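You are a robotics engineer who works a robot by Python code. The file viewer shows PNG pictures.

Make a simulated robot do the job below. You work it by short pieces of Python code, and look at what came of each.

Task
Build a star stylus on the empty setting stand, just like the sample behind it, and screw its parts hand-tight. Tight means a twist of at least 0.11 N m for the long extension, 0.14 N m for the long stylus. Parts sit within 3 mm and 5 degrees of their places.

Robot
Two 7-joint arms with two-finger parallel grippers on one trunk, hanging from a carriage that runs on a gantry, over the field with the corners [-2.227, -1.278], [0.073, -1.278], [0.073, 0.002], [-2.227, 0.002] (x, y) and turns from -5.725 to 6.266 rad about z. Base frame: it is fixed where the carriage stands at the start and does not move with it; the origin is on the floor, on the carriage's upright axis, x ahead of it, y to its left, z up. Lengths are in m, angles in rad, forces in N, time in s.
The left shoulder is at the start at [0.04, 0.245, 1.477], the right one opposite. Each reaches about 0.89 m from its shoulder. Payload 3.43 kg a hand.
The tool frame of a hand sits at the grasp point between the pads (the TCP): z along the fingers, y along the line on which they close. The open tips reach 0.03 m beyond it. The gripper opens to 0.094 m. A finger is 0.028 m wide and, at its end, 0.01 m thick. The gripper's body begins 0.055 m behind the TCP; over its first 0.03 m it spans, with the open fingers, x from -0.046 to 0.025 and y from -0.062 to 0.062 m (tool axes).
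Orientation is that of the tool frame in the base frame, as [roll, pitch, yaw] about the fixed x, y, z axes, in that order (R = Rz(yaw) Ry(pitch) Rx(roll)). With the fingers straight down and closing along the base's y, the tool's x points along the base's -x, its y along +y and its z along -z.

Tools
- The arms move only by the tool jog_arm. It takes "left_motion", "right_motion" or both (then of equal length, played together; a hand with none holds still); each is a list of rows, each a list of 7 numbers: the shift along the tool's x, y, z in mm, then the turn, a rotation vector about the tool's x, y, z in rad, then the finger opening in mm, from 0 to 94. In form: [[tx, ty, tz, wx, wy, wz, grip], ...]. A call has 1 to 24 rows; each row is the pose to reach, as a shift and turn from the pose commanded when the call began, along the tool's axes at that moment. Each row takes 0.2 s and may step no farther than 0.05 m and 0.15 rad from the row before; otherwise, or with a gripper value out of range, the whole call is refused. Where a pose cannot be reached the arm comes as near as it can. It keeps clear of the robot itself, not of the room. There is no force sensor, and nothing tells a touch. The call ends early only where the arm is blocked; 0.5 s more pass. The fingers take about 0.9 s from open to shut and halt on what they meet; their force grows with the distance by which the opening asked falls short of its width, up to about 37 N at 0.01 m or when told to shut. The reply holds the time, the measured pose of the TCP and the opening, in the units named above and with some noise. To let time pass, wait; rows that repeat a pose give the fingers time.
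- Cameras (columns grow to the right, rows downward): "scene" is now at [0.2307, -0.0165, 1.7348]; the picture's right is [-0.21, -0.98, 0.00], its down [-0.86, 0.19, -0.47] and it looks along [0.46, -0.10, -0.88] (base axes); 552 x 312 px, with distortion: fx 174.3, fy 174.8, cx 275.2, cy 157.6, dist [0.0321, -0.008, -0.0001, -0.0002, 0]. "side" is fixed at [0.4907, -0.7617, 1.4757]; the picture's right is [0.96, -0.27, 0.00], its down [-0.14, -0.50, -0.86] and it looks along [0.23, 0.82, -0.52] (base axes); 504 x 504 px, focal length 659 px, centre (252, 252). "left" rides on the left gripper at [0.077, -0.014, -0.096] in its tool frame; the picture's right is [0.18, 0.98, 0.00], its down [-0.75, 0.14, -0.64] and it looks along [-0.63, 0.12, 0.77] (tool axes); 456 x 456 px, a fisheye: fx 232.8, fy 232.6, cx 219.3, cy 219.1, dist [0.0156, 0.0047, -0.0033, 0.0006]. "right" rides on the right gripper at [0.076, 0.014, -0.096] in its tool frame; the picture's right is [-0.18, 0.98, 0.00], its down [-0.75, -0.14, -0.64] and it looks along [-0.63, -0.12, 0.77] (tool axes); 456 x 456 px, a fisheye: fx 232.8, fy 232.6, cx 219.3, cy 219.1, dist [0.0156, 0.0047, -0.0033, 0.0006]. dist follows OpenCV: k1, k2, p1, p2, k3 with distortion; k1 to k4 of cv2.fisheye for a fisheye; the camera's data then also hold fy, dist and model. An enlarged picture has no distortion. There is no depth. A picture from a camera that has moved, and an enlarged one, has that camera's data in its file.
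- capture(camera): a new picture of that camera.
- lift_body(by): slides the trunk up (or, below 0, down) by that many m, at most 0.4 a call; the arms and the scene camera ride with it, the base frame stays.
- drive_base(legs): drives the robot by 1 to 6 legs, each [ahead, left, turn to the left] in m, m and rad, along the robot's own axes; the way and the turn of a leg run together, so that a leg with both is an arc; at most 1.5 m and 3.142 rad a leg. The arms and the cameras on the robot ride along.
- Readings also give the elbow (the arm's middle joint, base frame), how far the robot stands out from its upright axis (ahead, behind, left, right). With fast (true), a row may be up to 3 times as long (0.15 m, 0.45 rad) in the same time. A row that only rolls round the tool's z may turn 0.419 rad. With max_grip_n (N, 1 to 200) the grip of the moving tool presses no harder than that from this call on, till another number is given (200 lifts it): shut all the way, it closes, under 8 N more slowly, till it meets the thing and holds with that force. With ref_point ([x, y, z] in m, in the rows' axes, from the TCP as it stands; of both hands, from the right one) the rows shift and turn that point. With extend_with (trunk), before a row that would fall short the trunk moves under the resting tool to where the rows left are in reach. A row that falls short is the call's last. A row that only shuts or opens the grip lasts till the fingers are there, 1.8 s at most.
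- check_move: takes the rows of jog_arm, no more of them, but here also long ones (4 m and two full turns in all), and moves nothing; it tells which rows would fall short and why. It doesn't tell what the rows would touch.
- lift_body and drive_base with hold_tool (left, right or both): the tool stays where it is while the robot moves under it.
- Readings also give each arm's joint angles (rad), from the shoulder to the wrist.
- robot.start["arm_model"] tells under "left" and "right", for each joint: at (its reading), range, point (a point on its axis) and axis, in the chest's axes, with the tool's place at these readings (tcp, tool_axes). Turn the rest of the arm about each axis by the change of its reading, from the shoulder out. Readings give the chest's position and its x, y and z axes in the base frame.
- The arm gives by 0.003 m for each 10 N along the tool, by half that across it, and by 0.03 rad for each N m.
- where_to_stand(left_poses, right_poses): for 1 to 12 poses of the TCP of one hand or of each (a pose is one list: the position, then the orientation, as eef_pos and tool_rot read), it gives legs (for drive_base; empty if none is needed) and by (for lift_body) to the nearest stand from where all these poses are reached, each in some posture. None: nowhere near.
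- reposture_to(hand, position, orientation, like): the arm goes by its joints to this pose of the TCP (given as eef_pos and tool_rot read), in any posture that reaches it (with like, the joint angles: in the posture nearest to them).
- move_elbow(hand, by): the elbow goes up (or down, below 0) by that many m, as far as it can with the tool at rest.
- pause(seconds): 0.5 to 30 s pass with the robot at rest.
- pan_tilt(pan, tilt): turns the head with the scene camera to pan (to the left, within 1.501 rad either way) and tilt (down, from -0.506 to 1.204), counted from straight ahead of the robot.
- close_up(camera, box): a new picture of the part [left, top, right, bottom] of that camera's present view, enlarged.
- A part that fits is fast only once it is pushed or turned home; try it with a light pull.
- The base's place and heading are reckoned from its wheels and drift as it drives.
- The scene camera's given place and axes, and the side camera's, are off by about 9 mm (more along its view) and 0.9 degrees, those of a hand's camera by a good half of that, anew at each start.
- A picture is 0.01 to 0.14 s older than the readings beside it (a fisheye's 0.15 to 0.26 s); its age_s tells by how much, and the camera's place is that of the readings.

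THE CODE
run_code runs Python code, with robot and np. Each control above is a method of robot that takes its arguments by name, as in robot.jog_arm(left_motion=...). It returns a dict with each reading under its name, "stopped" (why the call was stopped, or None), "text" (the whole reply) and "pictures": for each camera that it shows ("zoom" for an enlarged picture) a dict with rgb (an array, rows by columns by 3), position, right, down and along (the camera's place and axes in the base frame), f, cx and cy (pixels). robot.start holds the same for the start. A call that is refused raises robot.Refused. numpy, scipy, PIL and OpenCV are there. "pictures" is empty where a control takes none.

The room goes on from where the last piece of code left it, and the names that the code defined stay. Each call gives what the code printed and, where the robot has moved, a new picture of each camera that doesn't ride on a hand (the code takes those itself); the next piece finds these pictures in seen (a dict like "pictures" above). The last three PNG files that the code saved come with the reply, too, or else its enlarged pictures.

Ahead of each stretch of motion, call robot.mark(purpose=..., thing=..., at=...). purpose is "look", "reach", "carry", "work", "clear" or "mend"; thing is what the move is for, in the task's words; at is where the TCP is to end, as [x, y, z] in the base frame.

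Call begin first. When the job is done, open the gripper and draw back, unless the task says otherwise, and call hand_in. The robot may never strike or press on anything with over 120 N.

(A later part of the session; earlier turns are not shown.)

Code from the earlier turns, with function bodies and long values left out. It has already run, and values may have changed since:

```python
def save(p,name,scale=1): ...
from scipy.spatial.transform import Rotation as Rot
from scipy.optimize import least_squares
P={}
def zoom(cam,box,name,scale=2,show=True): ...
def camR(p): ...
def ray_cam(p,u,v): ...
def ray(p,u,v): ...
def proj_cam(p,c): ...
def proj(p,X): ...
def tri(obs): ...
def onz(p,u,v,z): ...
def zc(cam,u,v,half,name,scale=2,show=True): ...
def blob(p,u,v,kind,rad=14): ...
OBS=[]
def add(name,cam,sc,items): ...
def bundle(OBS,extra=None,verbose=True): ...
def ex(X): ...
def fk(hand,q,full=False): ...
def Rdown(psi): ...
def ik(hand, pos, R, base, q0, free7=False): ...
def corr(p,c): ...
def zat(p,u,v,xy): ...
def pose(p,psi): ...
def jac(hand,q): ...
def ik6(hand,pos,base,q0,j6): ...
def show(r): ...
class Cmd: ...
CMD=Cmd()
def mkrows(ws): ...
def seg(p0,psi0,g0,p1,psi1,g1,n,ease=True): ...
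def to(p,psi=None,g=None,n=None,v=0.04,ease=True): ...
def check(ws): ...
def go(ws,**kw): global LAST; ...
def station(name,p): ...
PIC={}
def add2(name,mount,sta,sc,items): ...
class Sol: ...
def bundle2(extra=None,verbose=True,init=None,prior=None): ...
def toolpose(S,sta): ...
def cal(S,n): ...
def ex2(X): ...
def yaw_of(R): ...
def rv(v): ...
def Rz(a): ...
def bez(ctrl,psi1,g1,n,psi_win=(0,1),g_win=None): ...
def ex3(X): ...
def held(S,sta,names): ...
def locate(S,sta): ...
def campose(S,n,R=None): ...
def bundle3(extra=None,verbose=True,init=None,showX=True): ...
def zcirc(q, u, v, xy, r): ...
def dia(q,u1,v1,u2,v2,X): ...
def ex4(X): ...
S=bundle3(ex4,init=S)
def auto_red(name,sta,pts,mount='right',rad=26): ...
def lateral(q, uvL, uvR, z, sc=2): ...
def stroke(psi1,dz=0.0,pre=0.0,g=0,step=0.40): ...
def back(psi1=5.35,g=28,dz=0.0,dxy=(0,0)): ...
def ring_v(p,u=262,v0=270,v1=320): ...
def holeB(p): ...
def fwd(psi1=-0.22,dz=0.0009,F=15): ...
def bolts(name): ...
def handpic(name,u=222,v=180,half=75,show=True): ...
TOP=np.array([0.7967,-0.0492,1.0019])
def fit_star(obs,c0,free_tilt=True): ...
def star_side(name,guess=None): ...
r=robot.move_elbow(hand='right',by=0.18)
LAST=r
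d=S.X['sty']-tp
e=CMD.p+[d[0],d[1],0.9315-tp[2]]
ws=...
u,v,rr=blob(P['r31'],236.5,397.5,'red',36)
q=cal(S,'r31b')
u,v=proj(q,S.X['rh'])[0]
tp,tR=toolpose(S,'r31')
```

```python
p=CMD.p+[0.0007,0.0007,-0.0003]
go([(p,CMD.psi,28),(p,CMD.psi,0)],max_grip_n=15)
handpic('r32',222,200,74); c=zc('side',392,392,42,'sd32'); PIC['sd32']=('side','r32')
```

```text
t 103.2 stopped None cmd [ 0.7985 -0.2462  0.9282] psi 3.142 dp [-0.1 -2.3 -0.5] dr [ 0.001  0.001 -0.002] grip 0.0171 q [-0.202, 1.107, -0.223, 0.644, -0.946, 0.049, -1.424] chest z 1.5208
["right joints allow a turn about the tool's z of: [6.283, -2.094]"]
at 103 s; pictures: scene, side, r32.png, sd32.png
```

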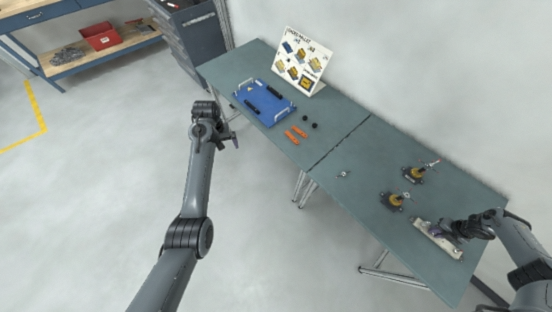

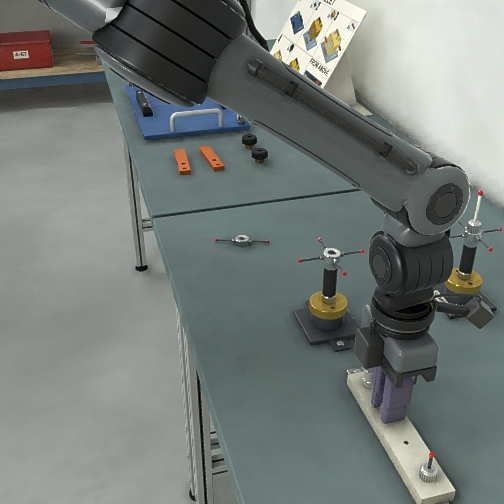

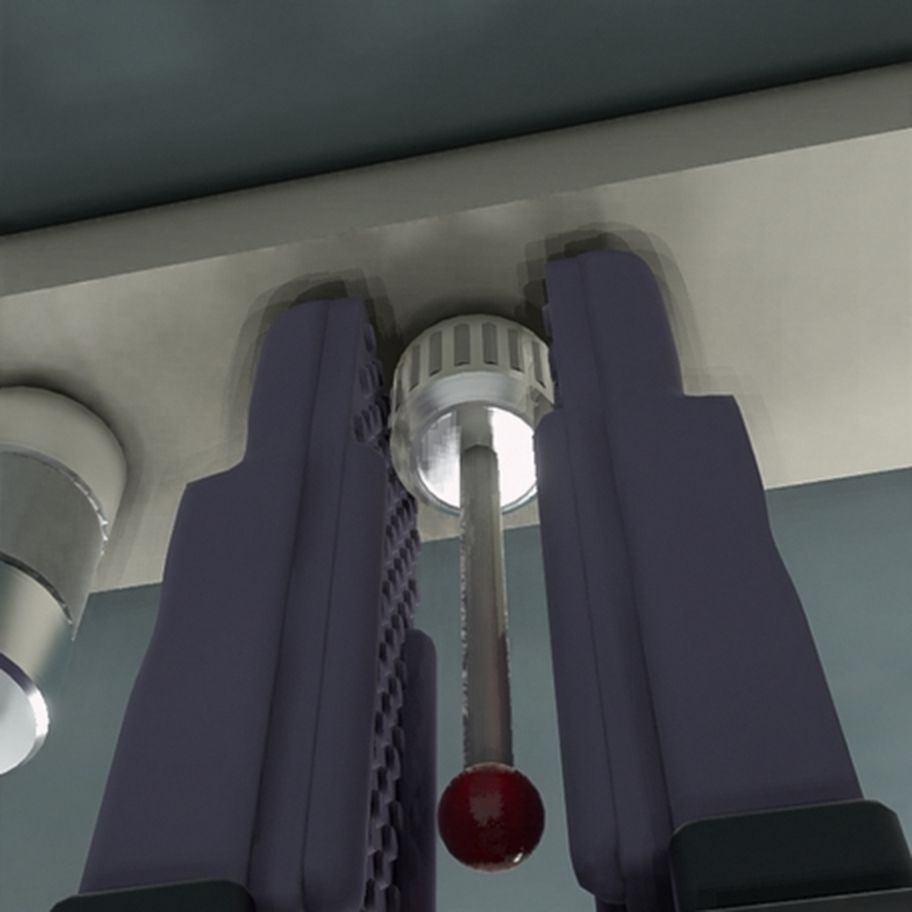

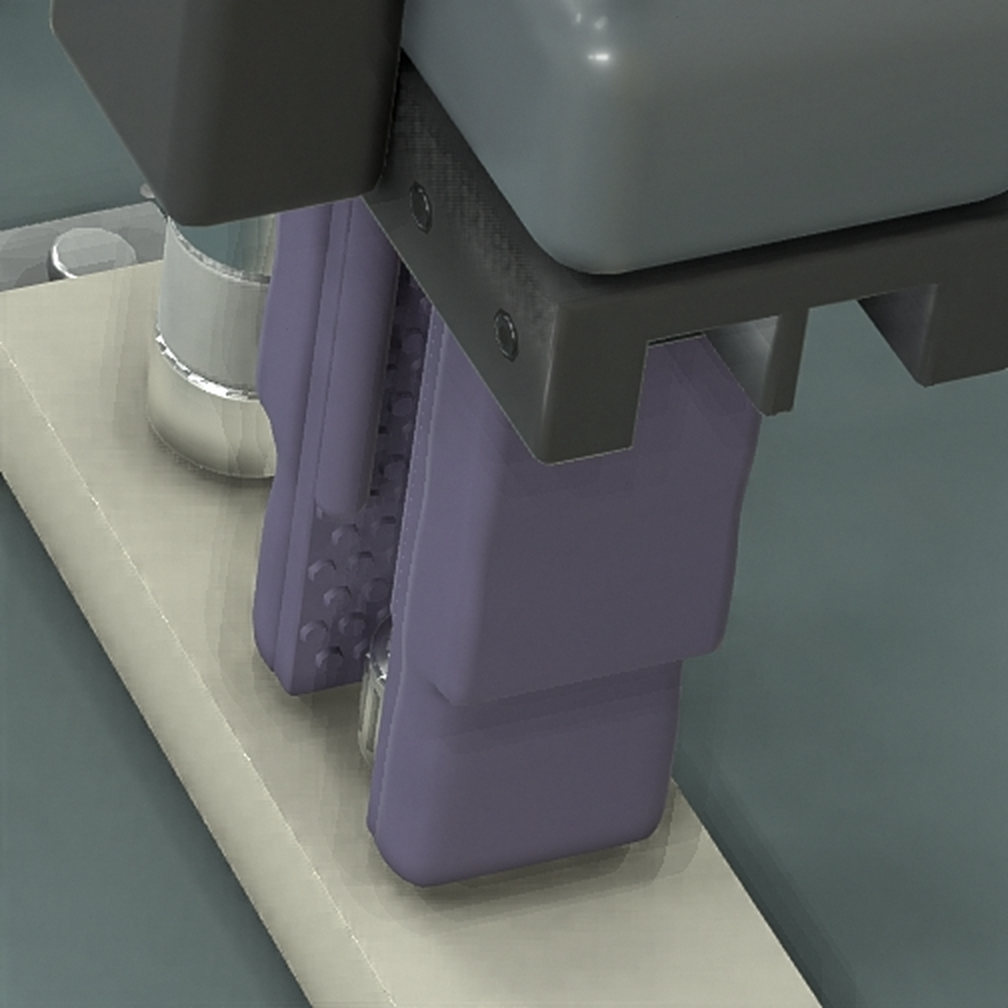

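```python
p0=CMD.p.copy(); end=np.array([TOP[0]+0.0007,TOP[1]+0.001,1.058])
first=[(p0+[0,0,dz],CMD.psi,0) for dz in (0.003,0.009,0.018)]
CMD.p=p0+[0,0,0.018]
rest=bez([CMD.p+[0,0,0.11],[end[0],-0.22,1.10],[end[0],end[1]-0.012,1.095],end],5.35,0,17,psi_win=(0,0.9)); CMD.p=p0
rest[-1]=(end+[0,0,0.0004],5.35,0); ws=first+rest+[(end,5.35,0)]
for w in ws: print(w[0],'stud tip %.3f'%(w[0][2]-0.047),round(w[1],2))
if 'every row' in check(ws)['text']:
    robot.mark(purpose='carry',thing='long stylus',at=[float(TOP[0]),float(TOP[1]),1.043])
    go(ws)
    handpic('r33',222,185,84); c=zc('side',331,236,42,'sd33'); PIC['sd33']=('side','r33')
```

```text
[ 0.7985 -0.2462  0.9312] stud tip 0.884 3.14
[ 0.7985 -0.2462  0.9372] stud tip 0.890 3.14
[ 0.7985 -0.2462  0.9462] stud tip 0.899 3.14
[ 0.7985 -0.2461  0.9549] stud tip 0.908 3.29
[ 0.7985 -0.2457  0.967 ] stud tip 0.920 3.43
[ 0.7984 -0.2447  0.9818] stud tip 0.935 3.57
[ 0.7984 -0.2423  0.9988] stud tip 0.952 3.72
[ 0.7983 -0.2376  1.0174] stud tip 0.970 3.86
[ 0.7982 -0.229   1.0363] stud tip 0.989 4.01
[ 0.798  -0.2156  1.0533] stud tip 1.006 4.15
[ 0.7979 -0.1976  1.0667] stud tip 1.020 4.3
[ 0.7977 -0.1768  1.0758] stud tip 1.029 4.44
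[ 0.7976 -0.155   1.081 ] stud tip 1.034 4.58
[ 0.7975 -0.1334  1.0833] stud tip 1.036 4.73
[ 0.7975 -0.1126  1.0832] stud tip 1.036 4.87
[ 0.7974 -0.0936  1.0811] stud tip 1.034 5.02
[ 0.7974 -0.0768  1.0773] stud tip 1.030 5.16
[ 0.7974 -0.0629  1.0719] stud tip 1.025 5.31
[ 0.7974 -0.053   1.0652] stud tip 1.018 5.35
[ 0.7974 -0.0482  1.0584] stud tip 1.011 5.35
[ 0.7974 -0.0482  1.058 ] stud tip 1.011 5.35
every row is in reach
t 107.9 stopped None cmd [ 0.7974 -0.0482  1.058 ] psi 5.350 dp [ 2.3 -0.4  1.2] dr [ 0.003  0.    -0.004] grip 0.0171 q [-1.056, 1.861, 0.086, 1.421, -0.599, 0.267, -2.555] chest z 1.5195
["right joints allow a turn about the tool's z of: [5.585, -0.873]"]
at 108 s; pictures: scene, side, r33.png, sd33.png
```

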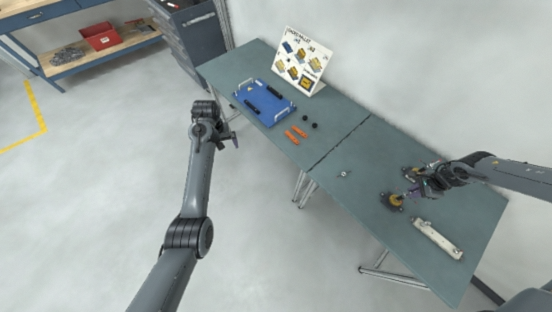

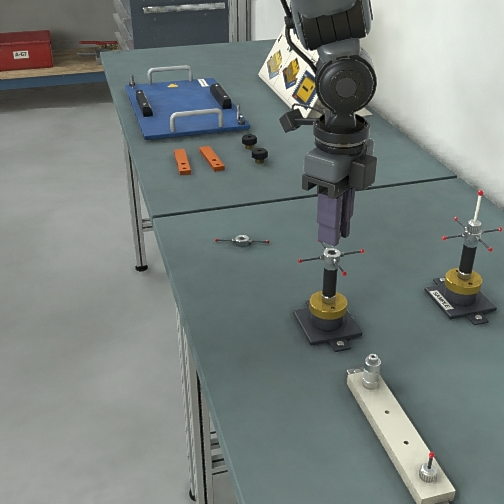

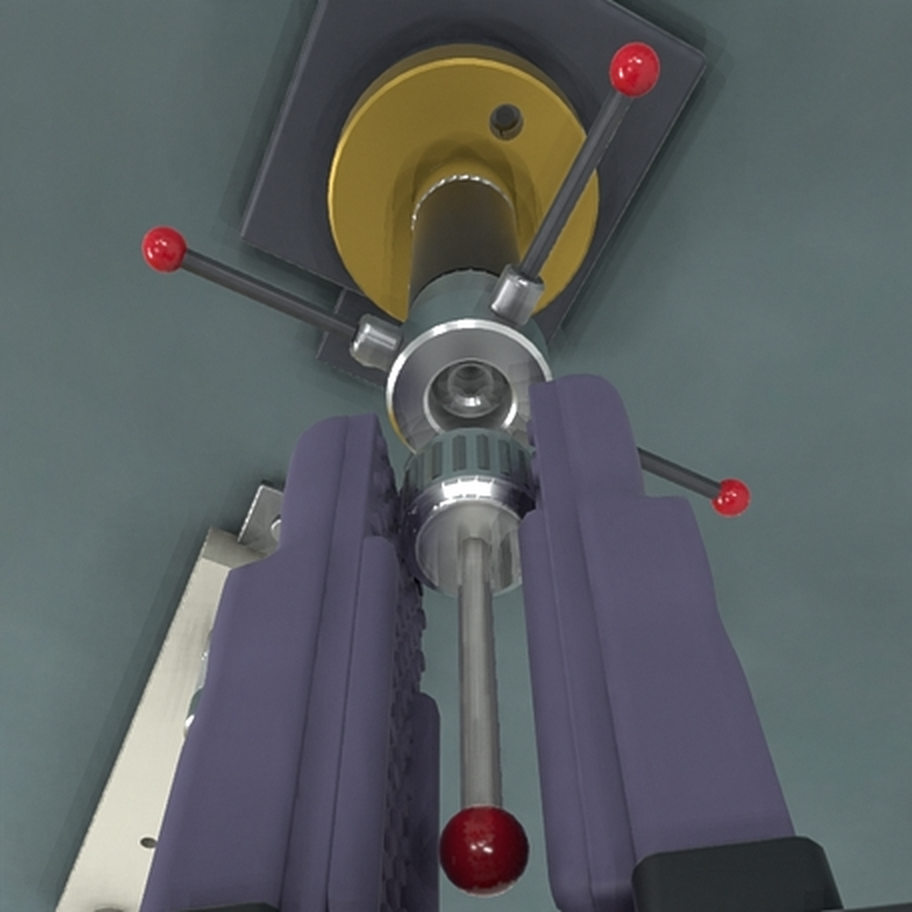

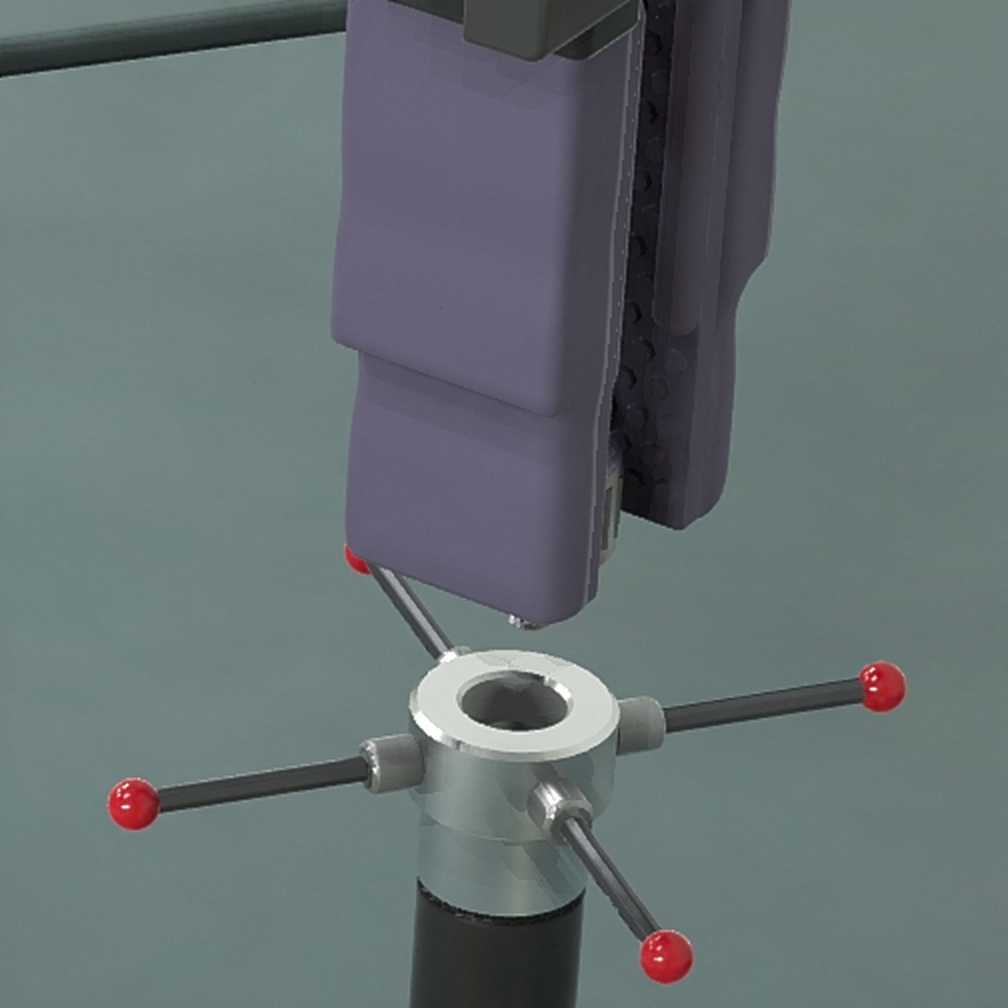

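```python
# stylus in the tool frame, from the grip at the rack
add2('r32','right','r32',2,[('sty',491.5,816.5)]); add2('sd32','side','r32',2,[('T_c0',506.5,334)])
S.S['r32']=S.S['r31'].copy(); locate(S,'r32'); tp,tR=toolpose(S,'r32'); Tball=tR.T@(S.X['sty']-tp); Tdown=tR.T@[0,0,-1]; print('ball in tool',Tball*1000,Tdown)
print('ball ray then/now',ray_cam(P['r32'],491.5/2,816.5/2),ray_cam(P['r33'],484/2,850.5/2))
x=star_side('sd33'); SCN=np.array([TOP[0]+x[2]*0.917,TOP[1]-x[2]*0.399,x[0]])
for k,m in {'aXp':[.046,0,0],'aXm':[-.046,0,0],'aYp':[0,.046,0],'aYm':[0,-.046,0]}.items(): S.X[k]=SCN+Rz(x[1])@np.array(m)
S.X['spig']=TOP.copy()
add2('r33','right','r33',2,[('aXm',164,250,'red',20),('aYp',635,70,'red',22),('aXp',732,497,'red',16),('hA',506.5,121.5)])
locate(S,'r33'); tp,tR=toolpose(S,'r33'); print('tool',tp,yaw_of(tR),tR[:,2],'cmd',CMD.p)
tip=tp+tR@(Tball+0.071*Tdown); print('tip',tip,'tip-spigot',(tip-TOP)*1000)
qh=cal(S,'r33'); qs=cal(S,'sd33'); print('spigot in hand pic',proj(qh,TOP)*2,'hub top',proj(qh,SCN+[0,0,.0058])*2,'tip in side pic',proj(qs,tip)*2,'tip z from side',zat(qs,524/2,621/2,tip[:2]))
b=zc('right',226,165,38,'r33z'); PIC['r33z']=('right','r33'); print(proj(cal(S,'r33z'),TOP)*2)
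```

```text
locate r32 [ 0.0002 -0.0004  0.0008  0.0011  0.0001  0.0007] max res 2.0
ball in tool [ -0.5364  -0.0501 -27.5665] [0.0013 0.0015 1.    ]
ball ray then/now [0.0401 0.177  0.9834] [0.0395 0.1772 0.9834]
sd33 ['Xp', 'Xm', 'Ym'] z 1.0009 yaw 0.20 deg lateral 0.18 mm res 0.3
locate r33 [-0.0005 -0.0025  0.0008 -0.0008  0.0006  0.0001] max res 3.6
tool [ 0.7972 -0.0504  1.0599] -0.9353135794944124 [ 0.0002  0.0012 -1.    ] cmd [ 0.7974 -0.0482  1.058 ]
tip [ 0.7975 -0.0507  1.0165] tip-spigot [ 0.7884 -1.4879 14.6088]
spigot in hand pic [[468.6738 385.723 ]] hub top [[470.0402 401.8146]] tip in side pic [[529.2176 633.427 ]] tip z from side 1.0181006665653176
[[443.0161 469.6679]]
at 108 s; pictures: r33z.png
```

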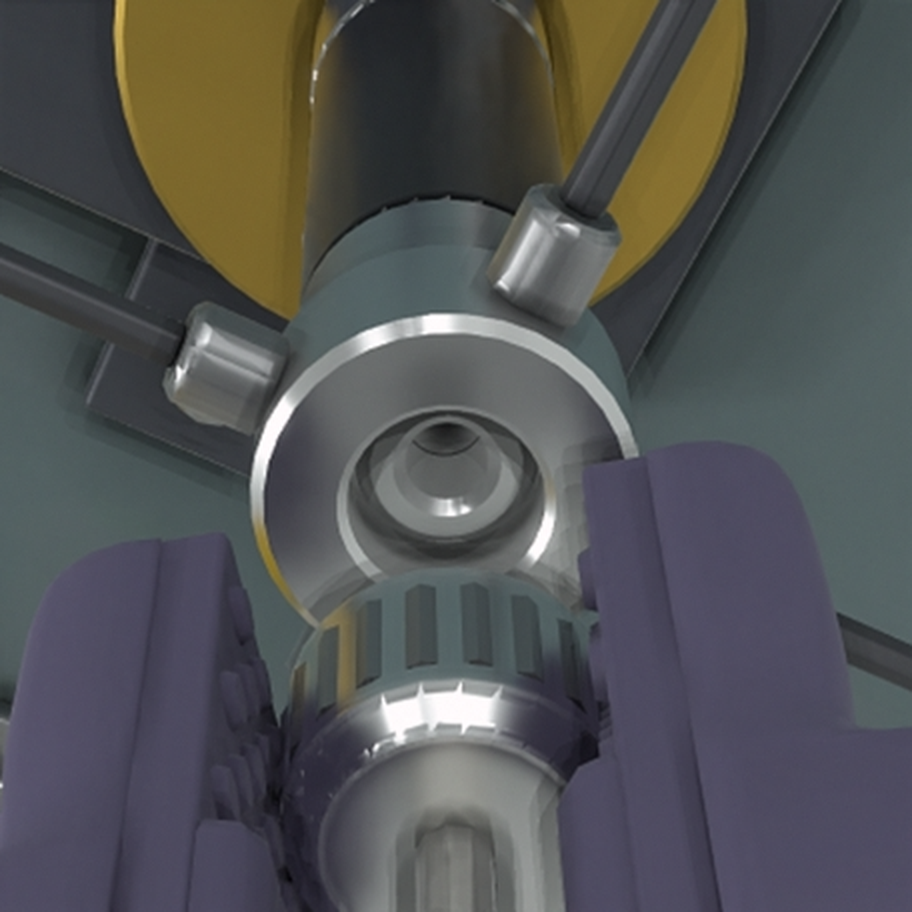

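```python
add2('r33z','right','r33',2,[('spig',447,465.5)]); locate(S,'r33'); tp,tR=toolpose(S,'r33')
tip=tp+tR@(Tball+0.0695*Tdown); d=TOP-tip; print('tool',tp,'tip',tip,'spigot-tip',d*1000,'spigot pred',proj(cal(S,'r33z'),TOP)*2)
e=CMD.p+[d[0]*0.8,d[1]*0.8,d[2]+0.002]
go([(CMD.p+(e-CMD.p)*np.array([a,a,b]),CMD.psi,0) for a,b in ((0.7,0.2),(1,0.55),(1,0.85),(1,0.98),(1,1))])
handpic('r34',222,185,84); c=zc('side',331,236,42,'sd34'); PIC['sd34']=('side','r34'); b=zc('right',226,172,38,'r34z'); PIC['r34z']=('right','r34')
```

```text
locate r33 [-0.0005 -0.0026  0.0009 -0.0008  0.0005 -0.    ] max res 3.7
tool [ 0.7971 -0.0504  1.0601] tip [ 0.7974 -0.0507  1.0181] spigot-tip [ -0.7338   1.5227 -16.2432] spigot pred [[443.9486 468.6324]]
t 109.1 stopped None cmd [ 0.7968 -0.047   1.0438] psi 5.350 dp [0.7 0.7 1. ] dr [ 0.004 -0.    -0.004] grip 0.0171 q [-1.154, 1.911, 0.091, 1.4, -0.503, 0.286, -2.494] chest z 1.5194
["right joints allow a turn about the tool's z of: [5.411, -0.698]"]
at 109 s; pictures: scene, side, r34.png, sd34.png, r34z.png
```

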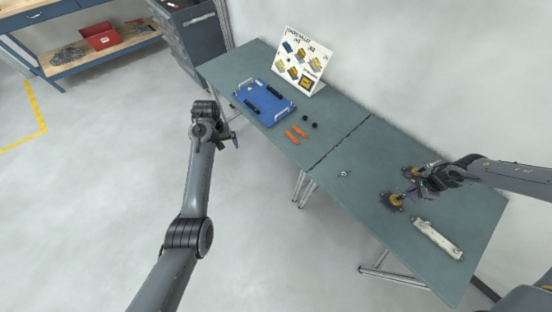

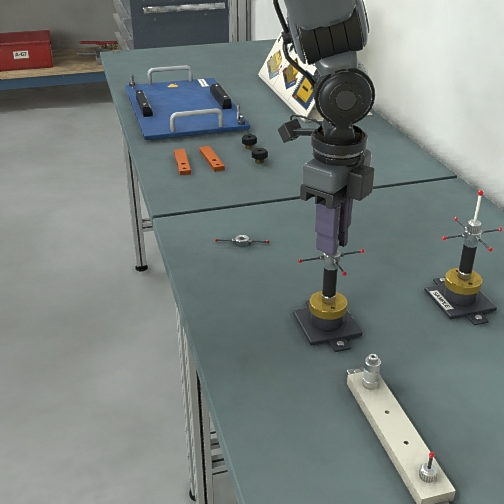

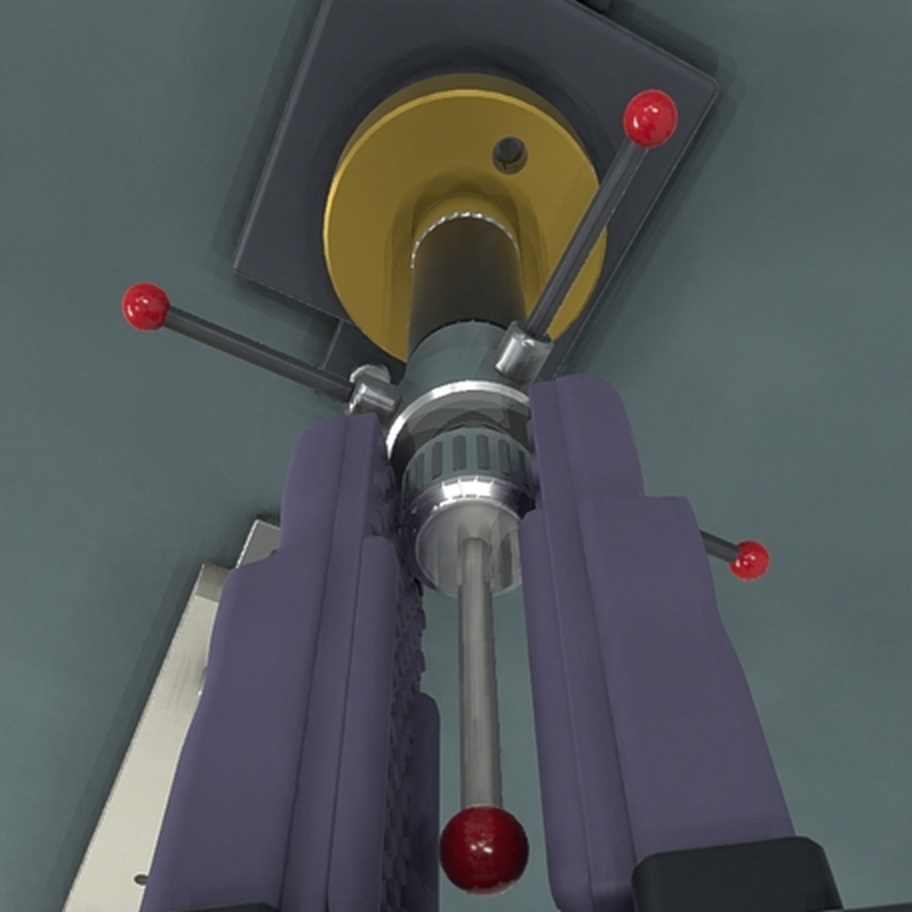

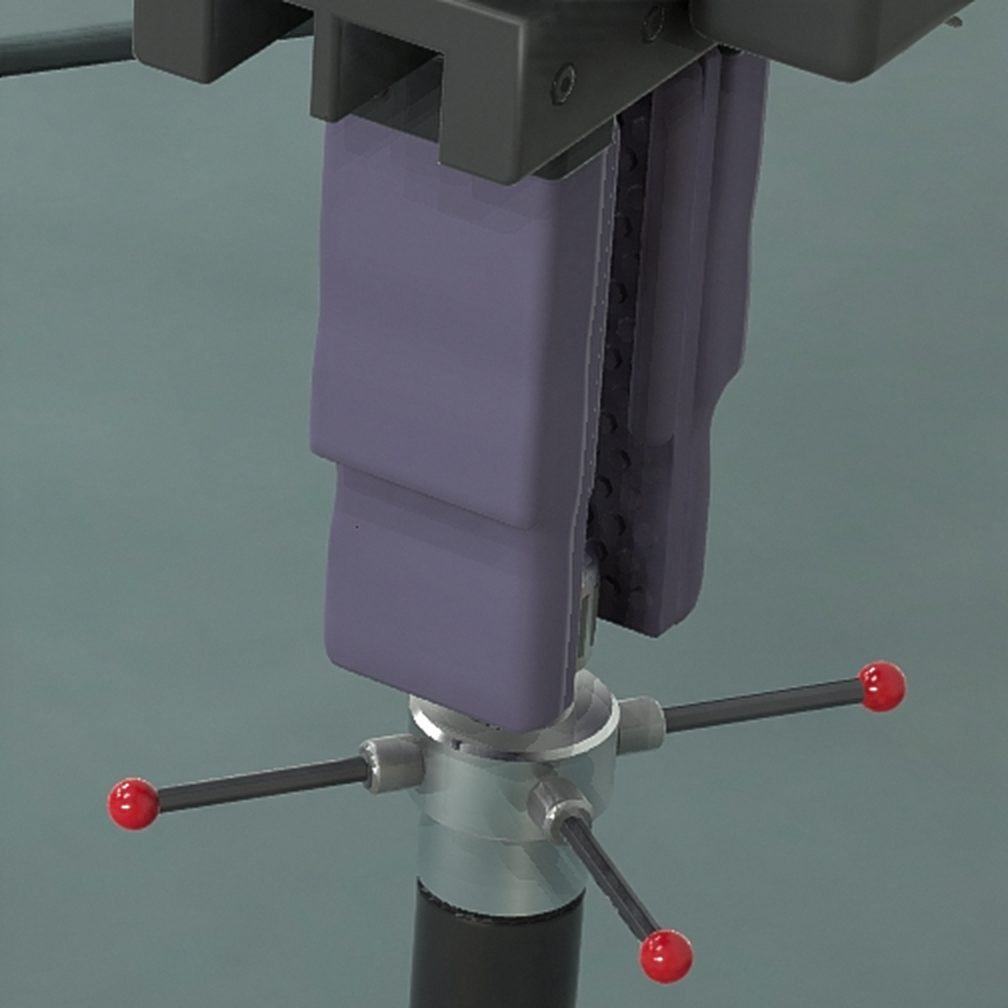

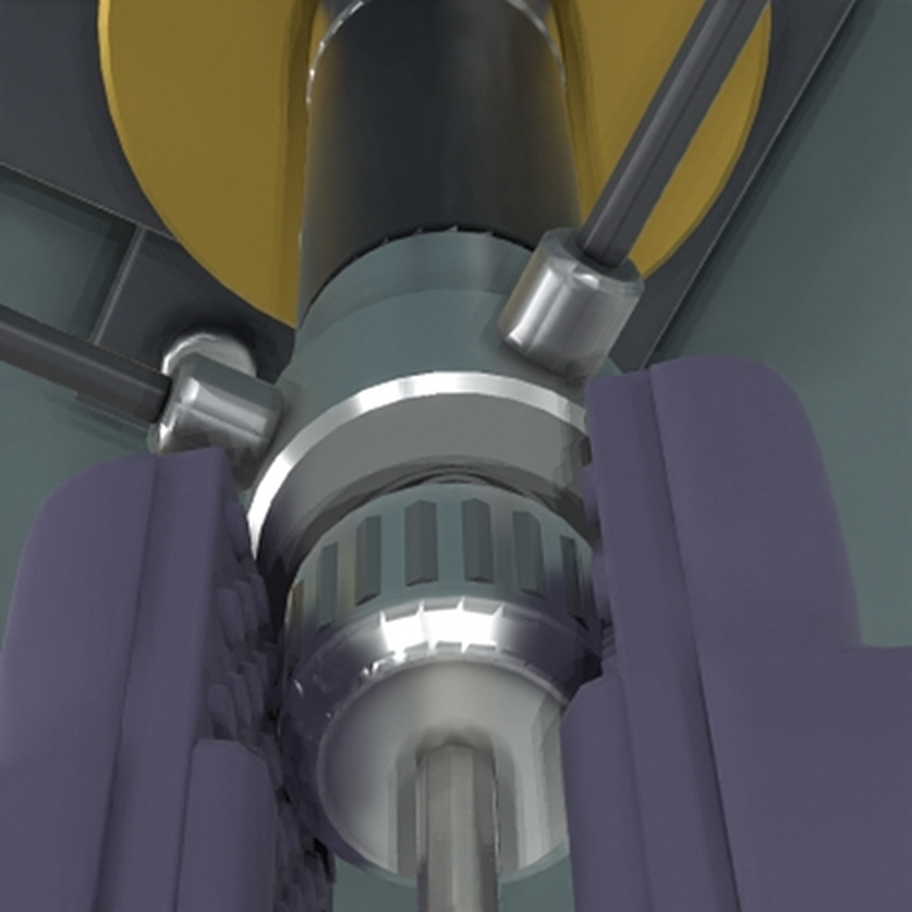

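```python
add2('r34','right','r34',2,[('aXm',145,307,'red',20),('aYp',650,119,'red',22),('aXp',749,560,'red',16),('hA',510,155)])
S.X['T_c3']=S.X['T_c0']*[1,-1,1]; S.X['T_c2']=S.X['T_b2']*[-1,1,1]
add2('sd34','side','r34',2,[('T_c3',564,84),('T_c2',654,22)])
def locate2(S,sta,sp=0.002,sr=0.002):
    ob=[o for o in OBS if PIC[o[0]][1]==sta and o[1] in S.X]
    def res(c):
        S.S[sta]=c; tp,tR=toolpose(S,sta); r=[]
        for n,pt,u,v,s in ob:
            o,Rc=campose(S,n); W=tp+tR@S.X[pt] if pt.startswith('T_') else S.X[pt]
            r+=list((proj_cam(P[n],(W-o)@Rc)[0]-[u,v])/s)
        return np.r_[r,c[:3]/sp,c[3:]/sr]
    s=least_squares(res,np.zeros(6),x_scale=0.001,loss='soft_l1',f_scale=1.5); r=res(s.x); print('locate',sta,s.x,'res',np.round(r[:-6],1))
    return toolpose(S,sta)
for sta in ('r33','r34'):
    tp,tR=locate2(S,sta); tip=tp+tR@(Tball+0.0695*Tdown); d=TOP-tip; print('tool',tp,tR[:,2],'tip',tip,'spigot-tip',d*1000)
```

```text
locate r33 [-0.0005 -0.0025  0.001  -0.0014  0.0011 -0.0002] res [ 1.  -0.1  0.9 -0.8  0.  -0.7 -2.1  0.6 -1.8  1.8]
tool [ 0.7971 -0.0504  1.0602] [-0.0003  0.0007 -1.    ] tip [ 0.7974 -0.0507  1.0182] spigot-tip [ -0.7258   1.4967 -16.3216]
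locate r34 [-0.0007 -0.0013 -0.0002 -0.0014  0.0034 -0.0002] res [ 0.2 -0.1  0.4 -0.6 -0.6  0.1 -2.1  1.  -0.4 -0.3 -0.3  0.5]
tool [ 0.7963 -0.0487  1.0456] [-0.0017  0.0013 -1.    ] tip [ 0.7965 -0.049   1.0036] spigot-tip [ 0.1776 -0.2399 -1.7235]
at 109 s; pictures: none, as the robot has not moved
```

```python
p=CMD.p+[0.0001,-0.0002,0]
go([(p+[0,0,-dz],CMD.psi,0) for dz in (0.001,0.0022,0.0034,0.0042,0.0043)])
handpic('r35',222,185,84); c=zc('side',331,236,42,'sd35'); PIC['sd35']=('side','r35'); star_side('sd35')
```

```text
t 111.0 stopped None cmd [ 0.7969 -0.0472  1.0395] psi 5.350 dp [ 0.6 -0.8  0.2] dr [ 0.003 -0.004 -0.004] grip 0.0171 q [-1.134, 2.014, -0.08, 1.422, -0.328, 0.321, -2.367] chest z 1.5157
["right joints allow a turn about the tool's z of: [0.0, 0.0]"]
sd35 ['Xp', 'Xm', 'Ym'] z 1.0009 yaw 0.84 deg lateral -0.36 mm res 0.7
at 111 s; pictures: scene, side, r35.png, sd35.png
```

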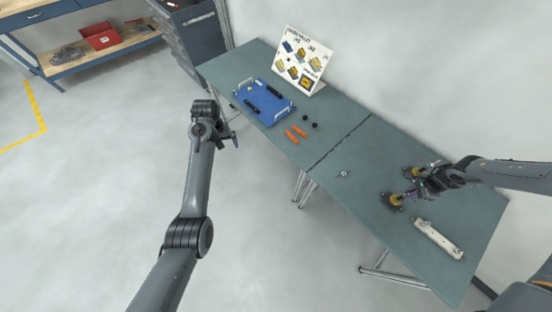

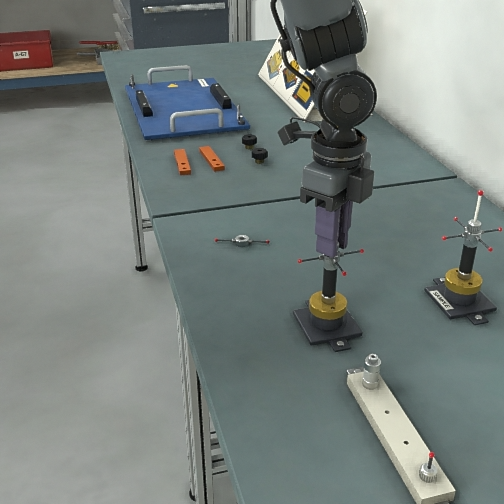

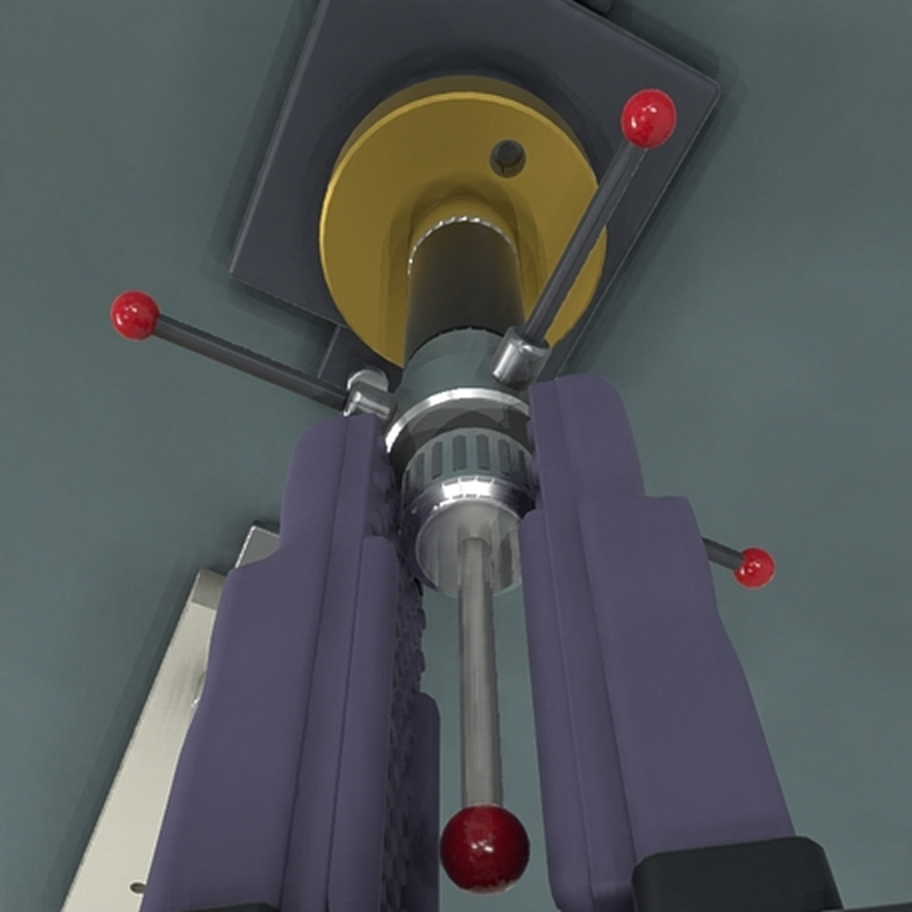

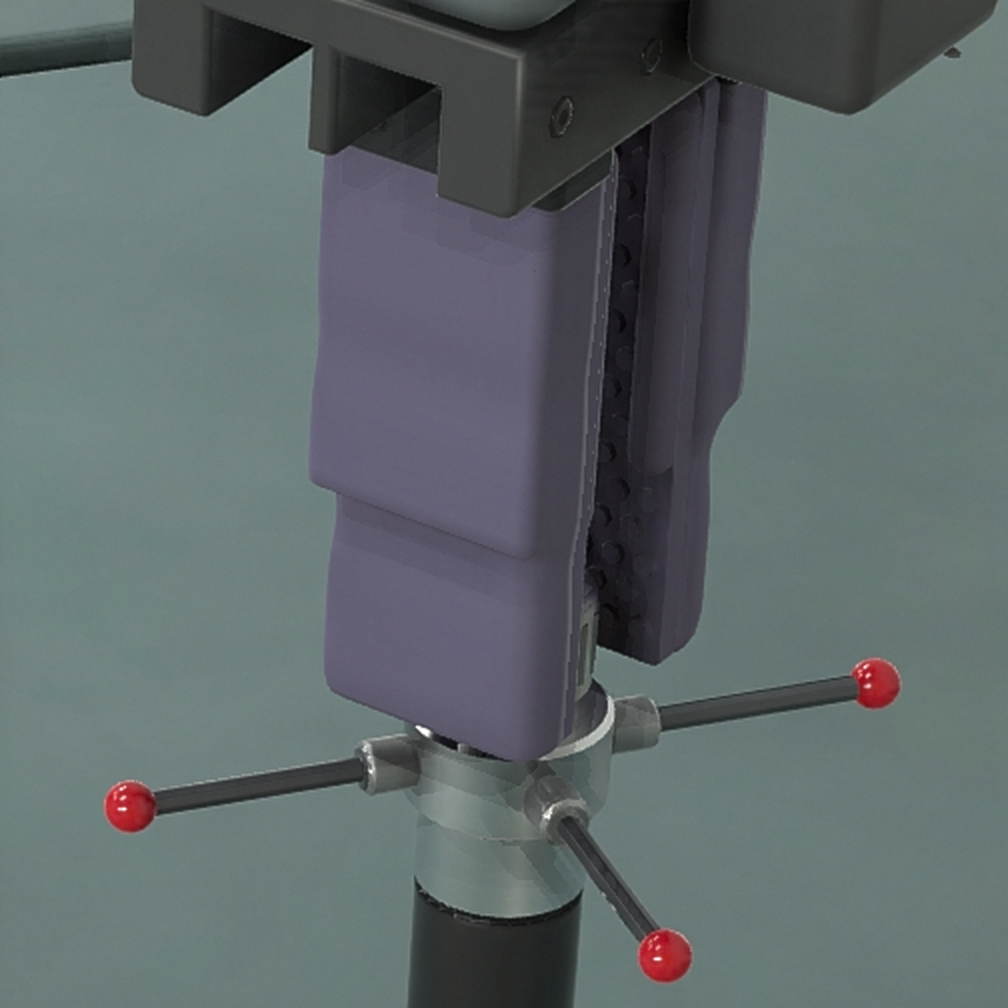

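```python
add2('r35','right','r35',2,[('hA',508,158)]); add2('sd35','side','r35',2,[('T_c3',562,116.5),('T_c2',652,55)])
tp,tR=locate2(S,'r35'); print('tool',tp,tR[:,2],'head bottom',tp[2]-0.0325,'gap to hub',(tp[2]-0.0325-1.0068)*1000)
print(LAST['text'])
check(stroke(0.0,dz=0.0009))
check(stroke(0.3,dz=0.0))
```

```text
locate r35 [-0.0007 -0.0007  0.0009  0.      0.0011  0.0003] res [-0.4 -0.2 -0.   0.1 -0.2 -0. ]
tool [ 0.7962 -0.0494  1.0423] [ 0.0022  0.0022 -1.    ] head bottom 1.0097909070212279 gap to hub 2.990907021227951
clock: 111.0
left_eef_pos: [0.2954, 0.6217, 1.188]
left_tool_rot: [-3.141, 0.002, -2.091]
left_grip_width: 0.094
left_joint angles: [0.806, -0.152, -0.145, 1.035, 0.0, -1.852, 0.209]
left_elbow: [0.0566, 0.3542, 1.3108]
right_eef_pos: [0.7975, -0.048, 1.0397]
right_tool_rot: [3.137, 0.0, 2.204]
right_grip_width: 0.0171
right_joint angles: [-1.134, 2.014, -0.08, 1.422, -0.328, 0.321, -2.367]
right_elbow: [0.642, -0.1179, 1.5516]
right joints allow a turn about the tool's z of: [0.0, 0.0]
trunk travel left (down, up): [-0.672, 0.109]
robot x, y, heading: [0.0732, -0.0041, 1.051]
stands out: [0.697, 0.094, 0.311, 0.702]
chest position: [0.0731, -0.0006, 1.5157]
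chest axes: [[0.4967, 0.8679, 0.0002], [-0.8679, 0.4967, -0.0003], [-0.0004, 0.0, 1.0]]
head pan, tilt: [-0.215, 1.079]
every row is in reach
every row is in reach
at 111 s; pictures: scene, side
```

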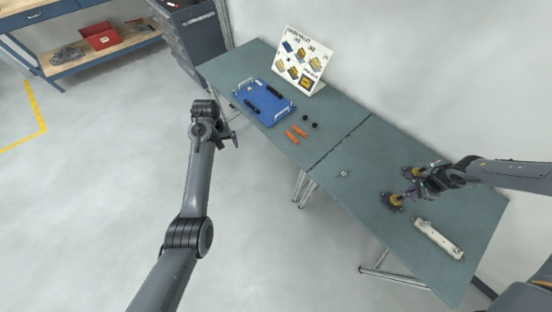

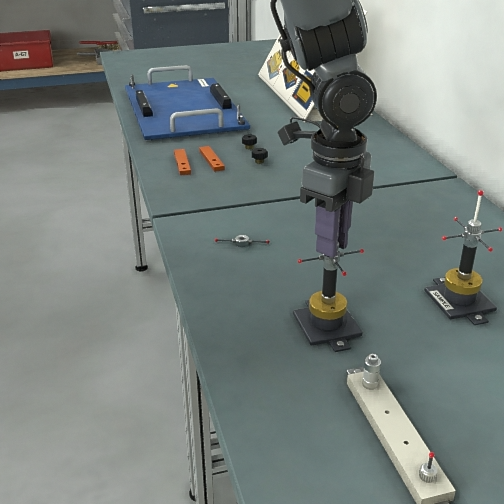

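```python
robot.mark(purpose='work',thing='long stylus',at=[float(TOP[0]),float(TOP[1]),1.039])
def estroke(psi1,dz=0.0,pre=0.0,g=0,first=False):
    # a stroke that eases out, so that the wrist does not swing back at its end
    D=psi1-CMD.psi; tail=[0.22,0.07,0.01]; n=int(np.ceil((abs(D)-sum(tail))/0.41)); st=[(abs(D)-sum(tail))/n]*n+tail; s=np.cumsum(st)/abs(D)
    p=CMD.p+[0,0,-pre]
    return ([(p,CMD.psi,g)] if (pre or first) else [])+[(p+[0,0,-dz*a],CMD.psi+D*a,g) for a in s]
go(estroke(0.25,dz=0.0008,pre=0.0005),max_grip_n=15)
handpic('r36',222,185,84); c=zc('side',331,236,42,'sd36'); PIC['sd36']=('side','r36'); star_side('sd36')
```

```text
t 112.0 stopped None cmd [ 0.7969 -0.0472  1.0382] psi 0.250 dp [ 0.2 -0.9  2.5] dr [-0.002 -0.003 -1.455] grip 0.0171 q [-1.154, 1.998, -0.038, 1.408, -0.36, 0.321, -2.122] chest z 1.5184
['right hand out of reach, approached as far as the arm can: row 2 (row 2: joint 1 at its end (1 is at the shoulder); short by 0.003 m and 0.14 rad)', "right joints allow a turn about the tool's z of: [5.061, -0.873]"]
sd36 ['Xp', 'Xm', 'Ym'] z 1.0008 yaw 0.66 deg lateral 0.06 mm res 0.3
at 112 s; pictures: scene, side, r36.png, sd36.png
```

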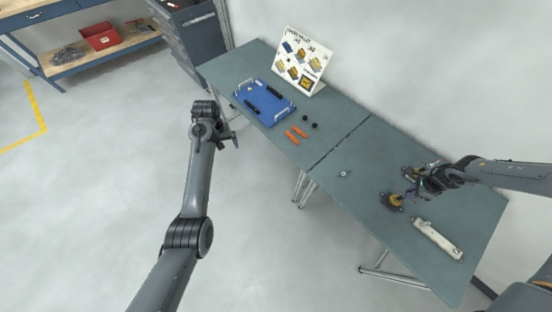

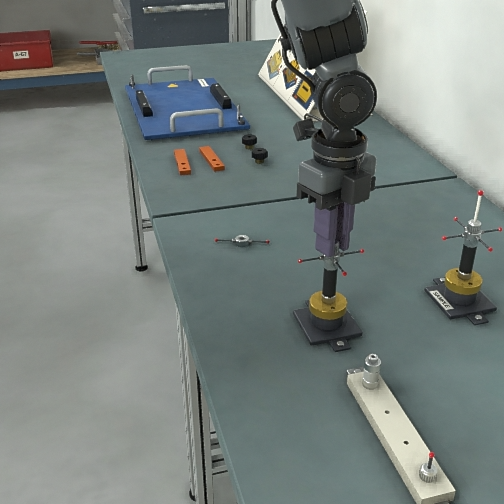

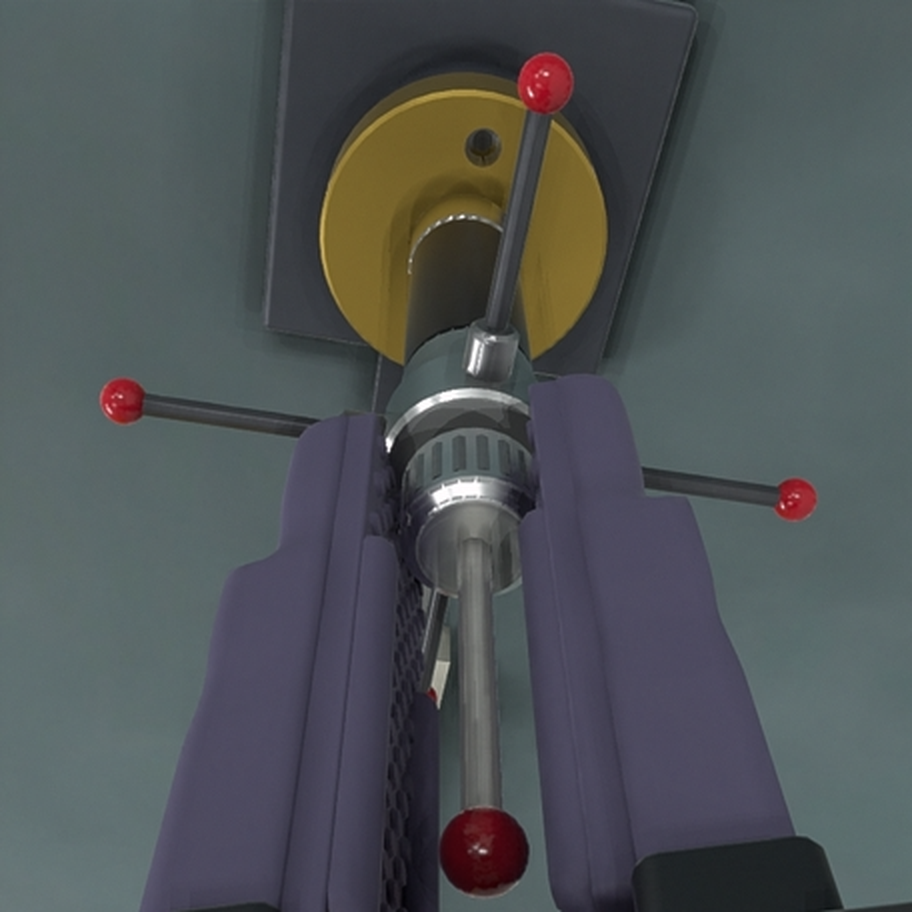

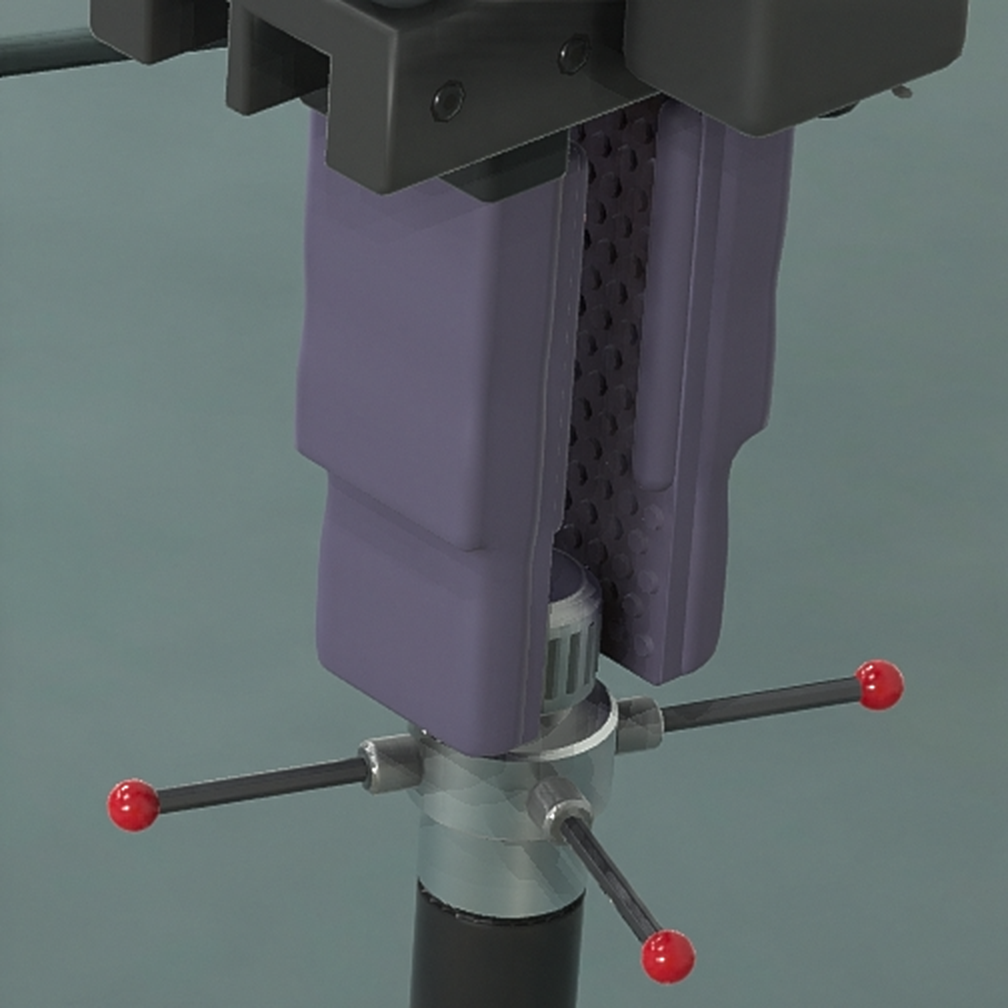

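```python
CMD.psi=5.081; CMD.R=Rdown(CMD.psi); CMD.p=np.array([0.7969,-0.0472,1.0402])
add2('r36','right','r36',2,[('hA',483,147)]); add2('sd36','side','r36',2,[('T_c3',448,101.5),('T_c2',574.5,53.5)])
tp,tR=locate2(S,'r36'); print('tool',tp,yaw_of(tR)+2*np.pi,tR[:,2],'gap to hub',(tp[2]-0.0325-1.0068)*1000)
def ik5(pos,base,q0,j5):
    Rb=Rz(base[2]); pc=Rb.T@(np.array(pos)-[base[0],base[1],base[3]])
    def Q(x): return np.r_[x[:4],j5,x[4],0]
    def res(x):
        p,Rt=fk('right',Q(x)); return np.r_[(p-pc)*1000,Rt[:2,2]*300]
    s=least_squares(res,np.r_[q0[:4],q0[5]]); q=Q(s.x); Rt=Rb@fk('right',q)[1]; q[6]=np.arctan2(-Rt[1,0],-Rt[0,0])%(2*np.pi); return q,np.linalg.norm(s.fun)
for cz in (1.52,1.48,1.44,1.40):
    q=np.array(LAST['right_joint angles']); base=(0.074,-0.001,1.051,cz); print('cz',cz)
    for j5 in (0.6,0.3,0.0,-0.36,-0.6,-0.9):
        q,e=ik5([0.797,-0.048,1.038],base,q if j5!=0.6 else np.array([-1.1,2.2,-0.8,1.4,0.6,0.3,0]),j5); el=Rz(base[2])@fk('right',q,True)[2][3]+[base[0],base[1],base[3]]
        print('  ',np.round(q,2),np.round(el,3),'e %.1f'%e)
```

```text
locate r36 [ 0.0002 -0.0015  0.0019  0.0002  0.0012  0.0005] res [-0.5 -0.1 -0.1 -0.5 -0.2  0.6]
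tool [ 0.7965 -0.0496  1.0425] 5.0789264637009905 [-0.0006  0.0009 -1.    ] gap to hub 3.1972060630158783
cz 1.52
   [-1.47  2.52 -0.64  1.38  0.6   0.25  3.67] [0.624 0.036 1.523] e 0.0
   [-1.33  2.36 -0.46  1.41  0.3   0.32  3.45] [ 0.638 -0.011  1.548] e 0.0
   [-1.23  2.2  -0.28  1.42  0.    0.35  3.22] [ 0.645 -0.061  1.557] e 0.0
   [-1.17  1.99 -0.02  1.41 -0.36  0.31  2.96] [ 0.645 -0.121  1.545] e 0.0
   [-1.25  1.85  0.27  1.38 -0.6   0.25  2.77] [ 0.64  -0.159  1.523] e 0.0
   [-2.1   1.7   1.43  1.32 -0.9   0.09  2.54] [ 0.626 -0.2    1.478] e 0.0
cz 1.48
   [-1.34  2.54 -0.72  1.47  0.6   0.27  3.63] [0.621 0.039 1.52 ] e 0.0
   [-1.18  2.4  -0.56  1.5   0.3   0.35  3.43] [ 0.632 -0.009  1.545] e 0.0
   [-1.06  2.24 -0.42  1.51  0.    0.37  3.22] [ 0.639 -0.061  1.554] e 0.0
   [-0.94  2.04 -0.23  1.5  -0.36  0.34  2.98] [ 0.64  -0.123  1.542] e 0.0
   [-0.9   1.88 -0.06  1.47 -0.6   0.27  2.81] [ 0.637 -0.162  1.52 ] e 0.0
   [-1.15  1.68  0.47  1.42 -0.9   0.14  2.61] [ 0.627 -0.205  1.475] e 0.0
cz 1.44
   [-1.21  2.57 -0.8   1.55  0.6   0.31  3.6 ] [0.614 0.04  1.515] e 0.0
   [-1.05  2.44 -0.66  1.58  0.3   0.38  3.41] [ 0.623 -0.009  1.541] e 0.0
   [-0.91  2.29 -0.53  1.59  0.    0.4   3.22] [ 0.629 -0.062  1.549] e 0.0
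   [-0.75  2.09 -0.39  1.58 -0.36  0.37  3.  ] [ 0.632 -0.125  1.537] e 0.0
   [-0.65  1.95 -0.29  1.55 -0.6   0.31  2.85] [ 0.631 -0.165  1.515] e 0.0
   [-0.52  1.75 -0.15  1.51 -0.9   0.19  2.66] [ 0.625 -0.208  1.472] e 0.0
cz 1.4
   [-1.1   2.6  -0.87  1.62  0.6   0.36  3.57] [0.604 0.039 1.509] e 0.0
   [-0.93  2.48 -0.74  1.65  0.3   0.42  3.4 ] [ 0.611 -0.011  1.534] e 0.0
   [-0.78  2.35 -0.63  1.65  0.    0.44  3.22] [ 0.616 -0.063  1.542] e 0.0
   [-0.6   2.16 -0.51  1.64 -0.36  0.41  3.01] [ 0.62  -0.126  1.53 ] e 0.0
   [-0.48  2.03 -0.43  1.62 -0.6   0.36  2.88] [ 0.621 -0.166  1.509] e 0.0
   [-0.29  1.84 -0.37  1.58 -0.9   0.25  2.7 ] [ 0.619 -0.209  1.466] e 0.0
at 112 s; pictures: none, as the robot has not moved
```

```python
def resync(r):
    R=Rot.from_euler('xyz',r['right_tool_rot']).as_matrix(); print('SHORT: measured psi',yaw_of(R)%(2*np.pi),r['right_eef_pos'])
r=go(estroke(0.25))
if 'out of reach' in r['text']: resync(r)
handpic('r37',222,185,84); c=zc('side',331,236,42,'sd37'); PIC['sd37']=('side','r37'); star_side('sd37')
```

```text
t 115.7 stopped None cmd [ 0.7969 -0.0472  1.0402] psi 0.250 dp [-1.  -3.7 -0.3] dr [0.003 0.002 0.01 ] grip 0.0171 q [-1.173, 1.936, 0.056, 1.398, -0.445, 0.3, 2.628] chest z 1.5211
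["right joints allow a turn about the tool's z of: [0.349, -5.76]"]
sd37 ['Xp', 'Xm', 'Ym'] z 1.0000 yaw 1.33 deg lateral -1.26 mm res 4.0
at 116 s; pictures: scene, side, r37.png, sd37.png
```

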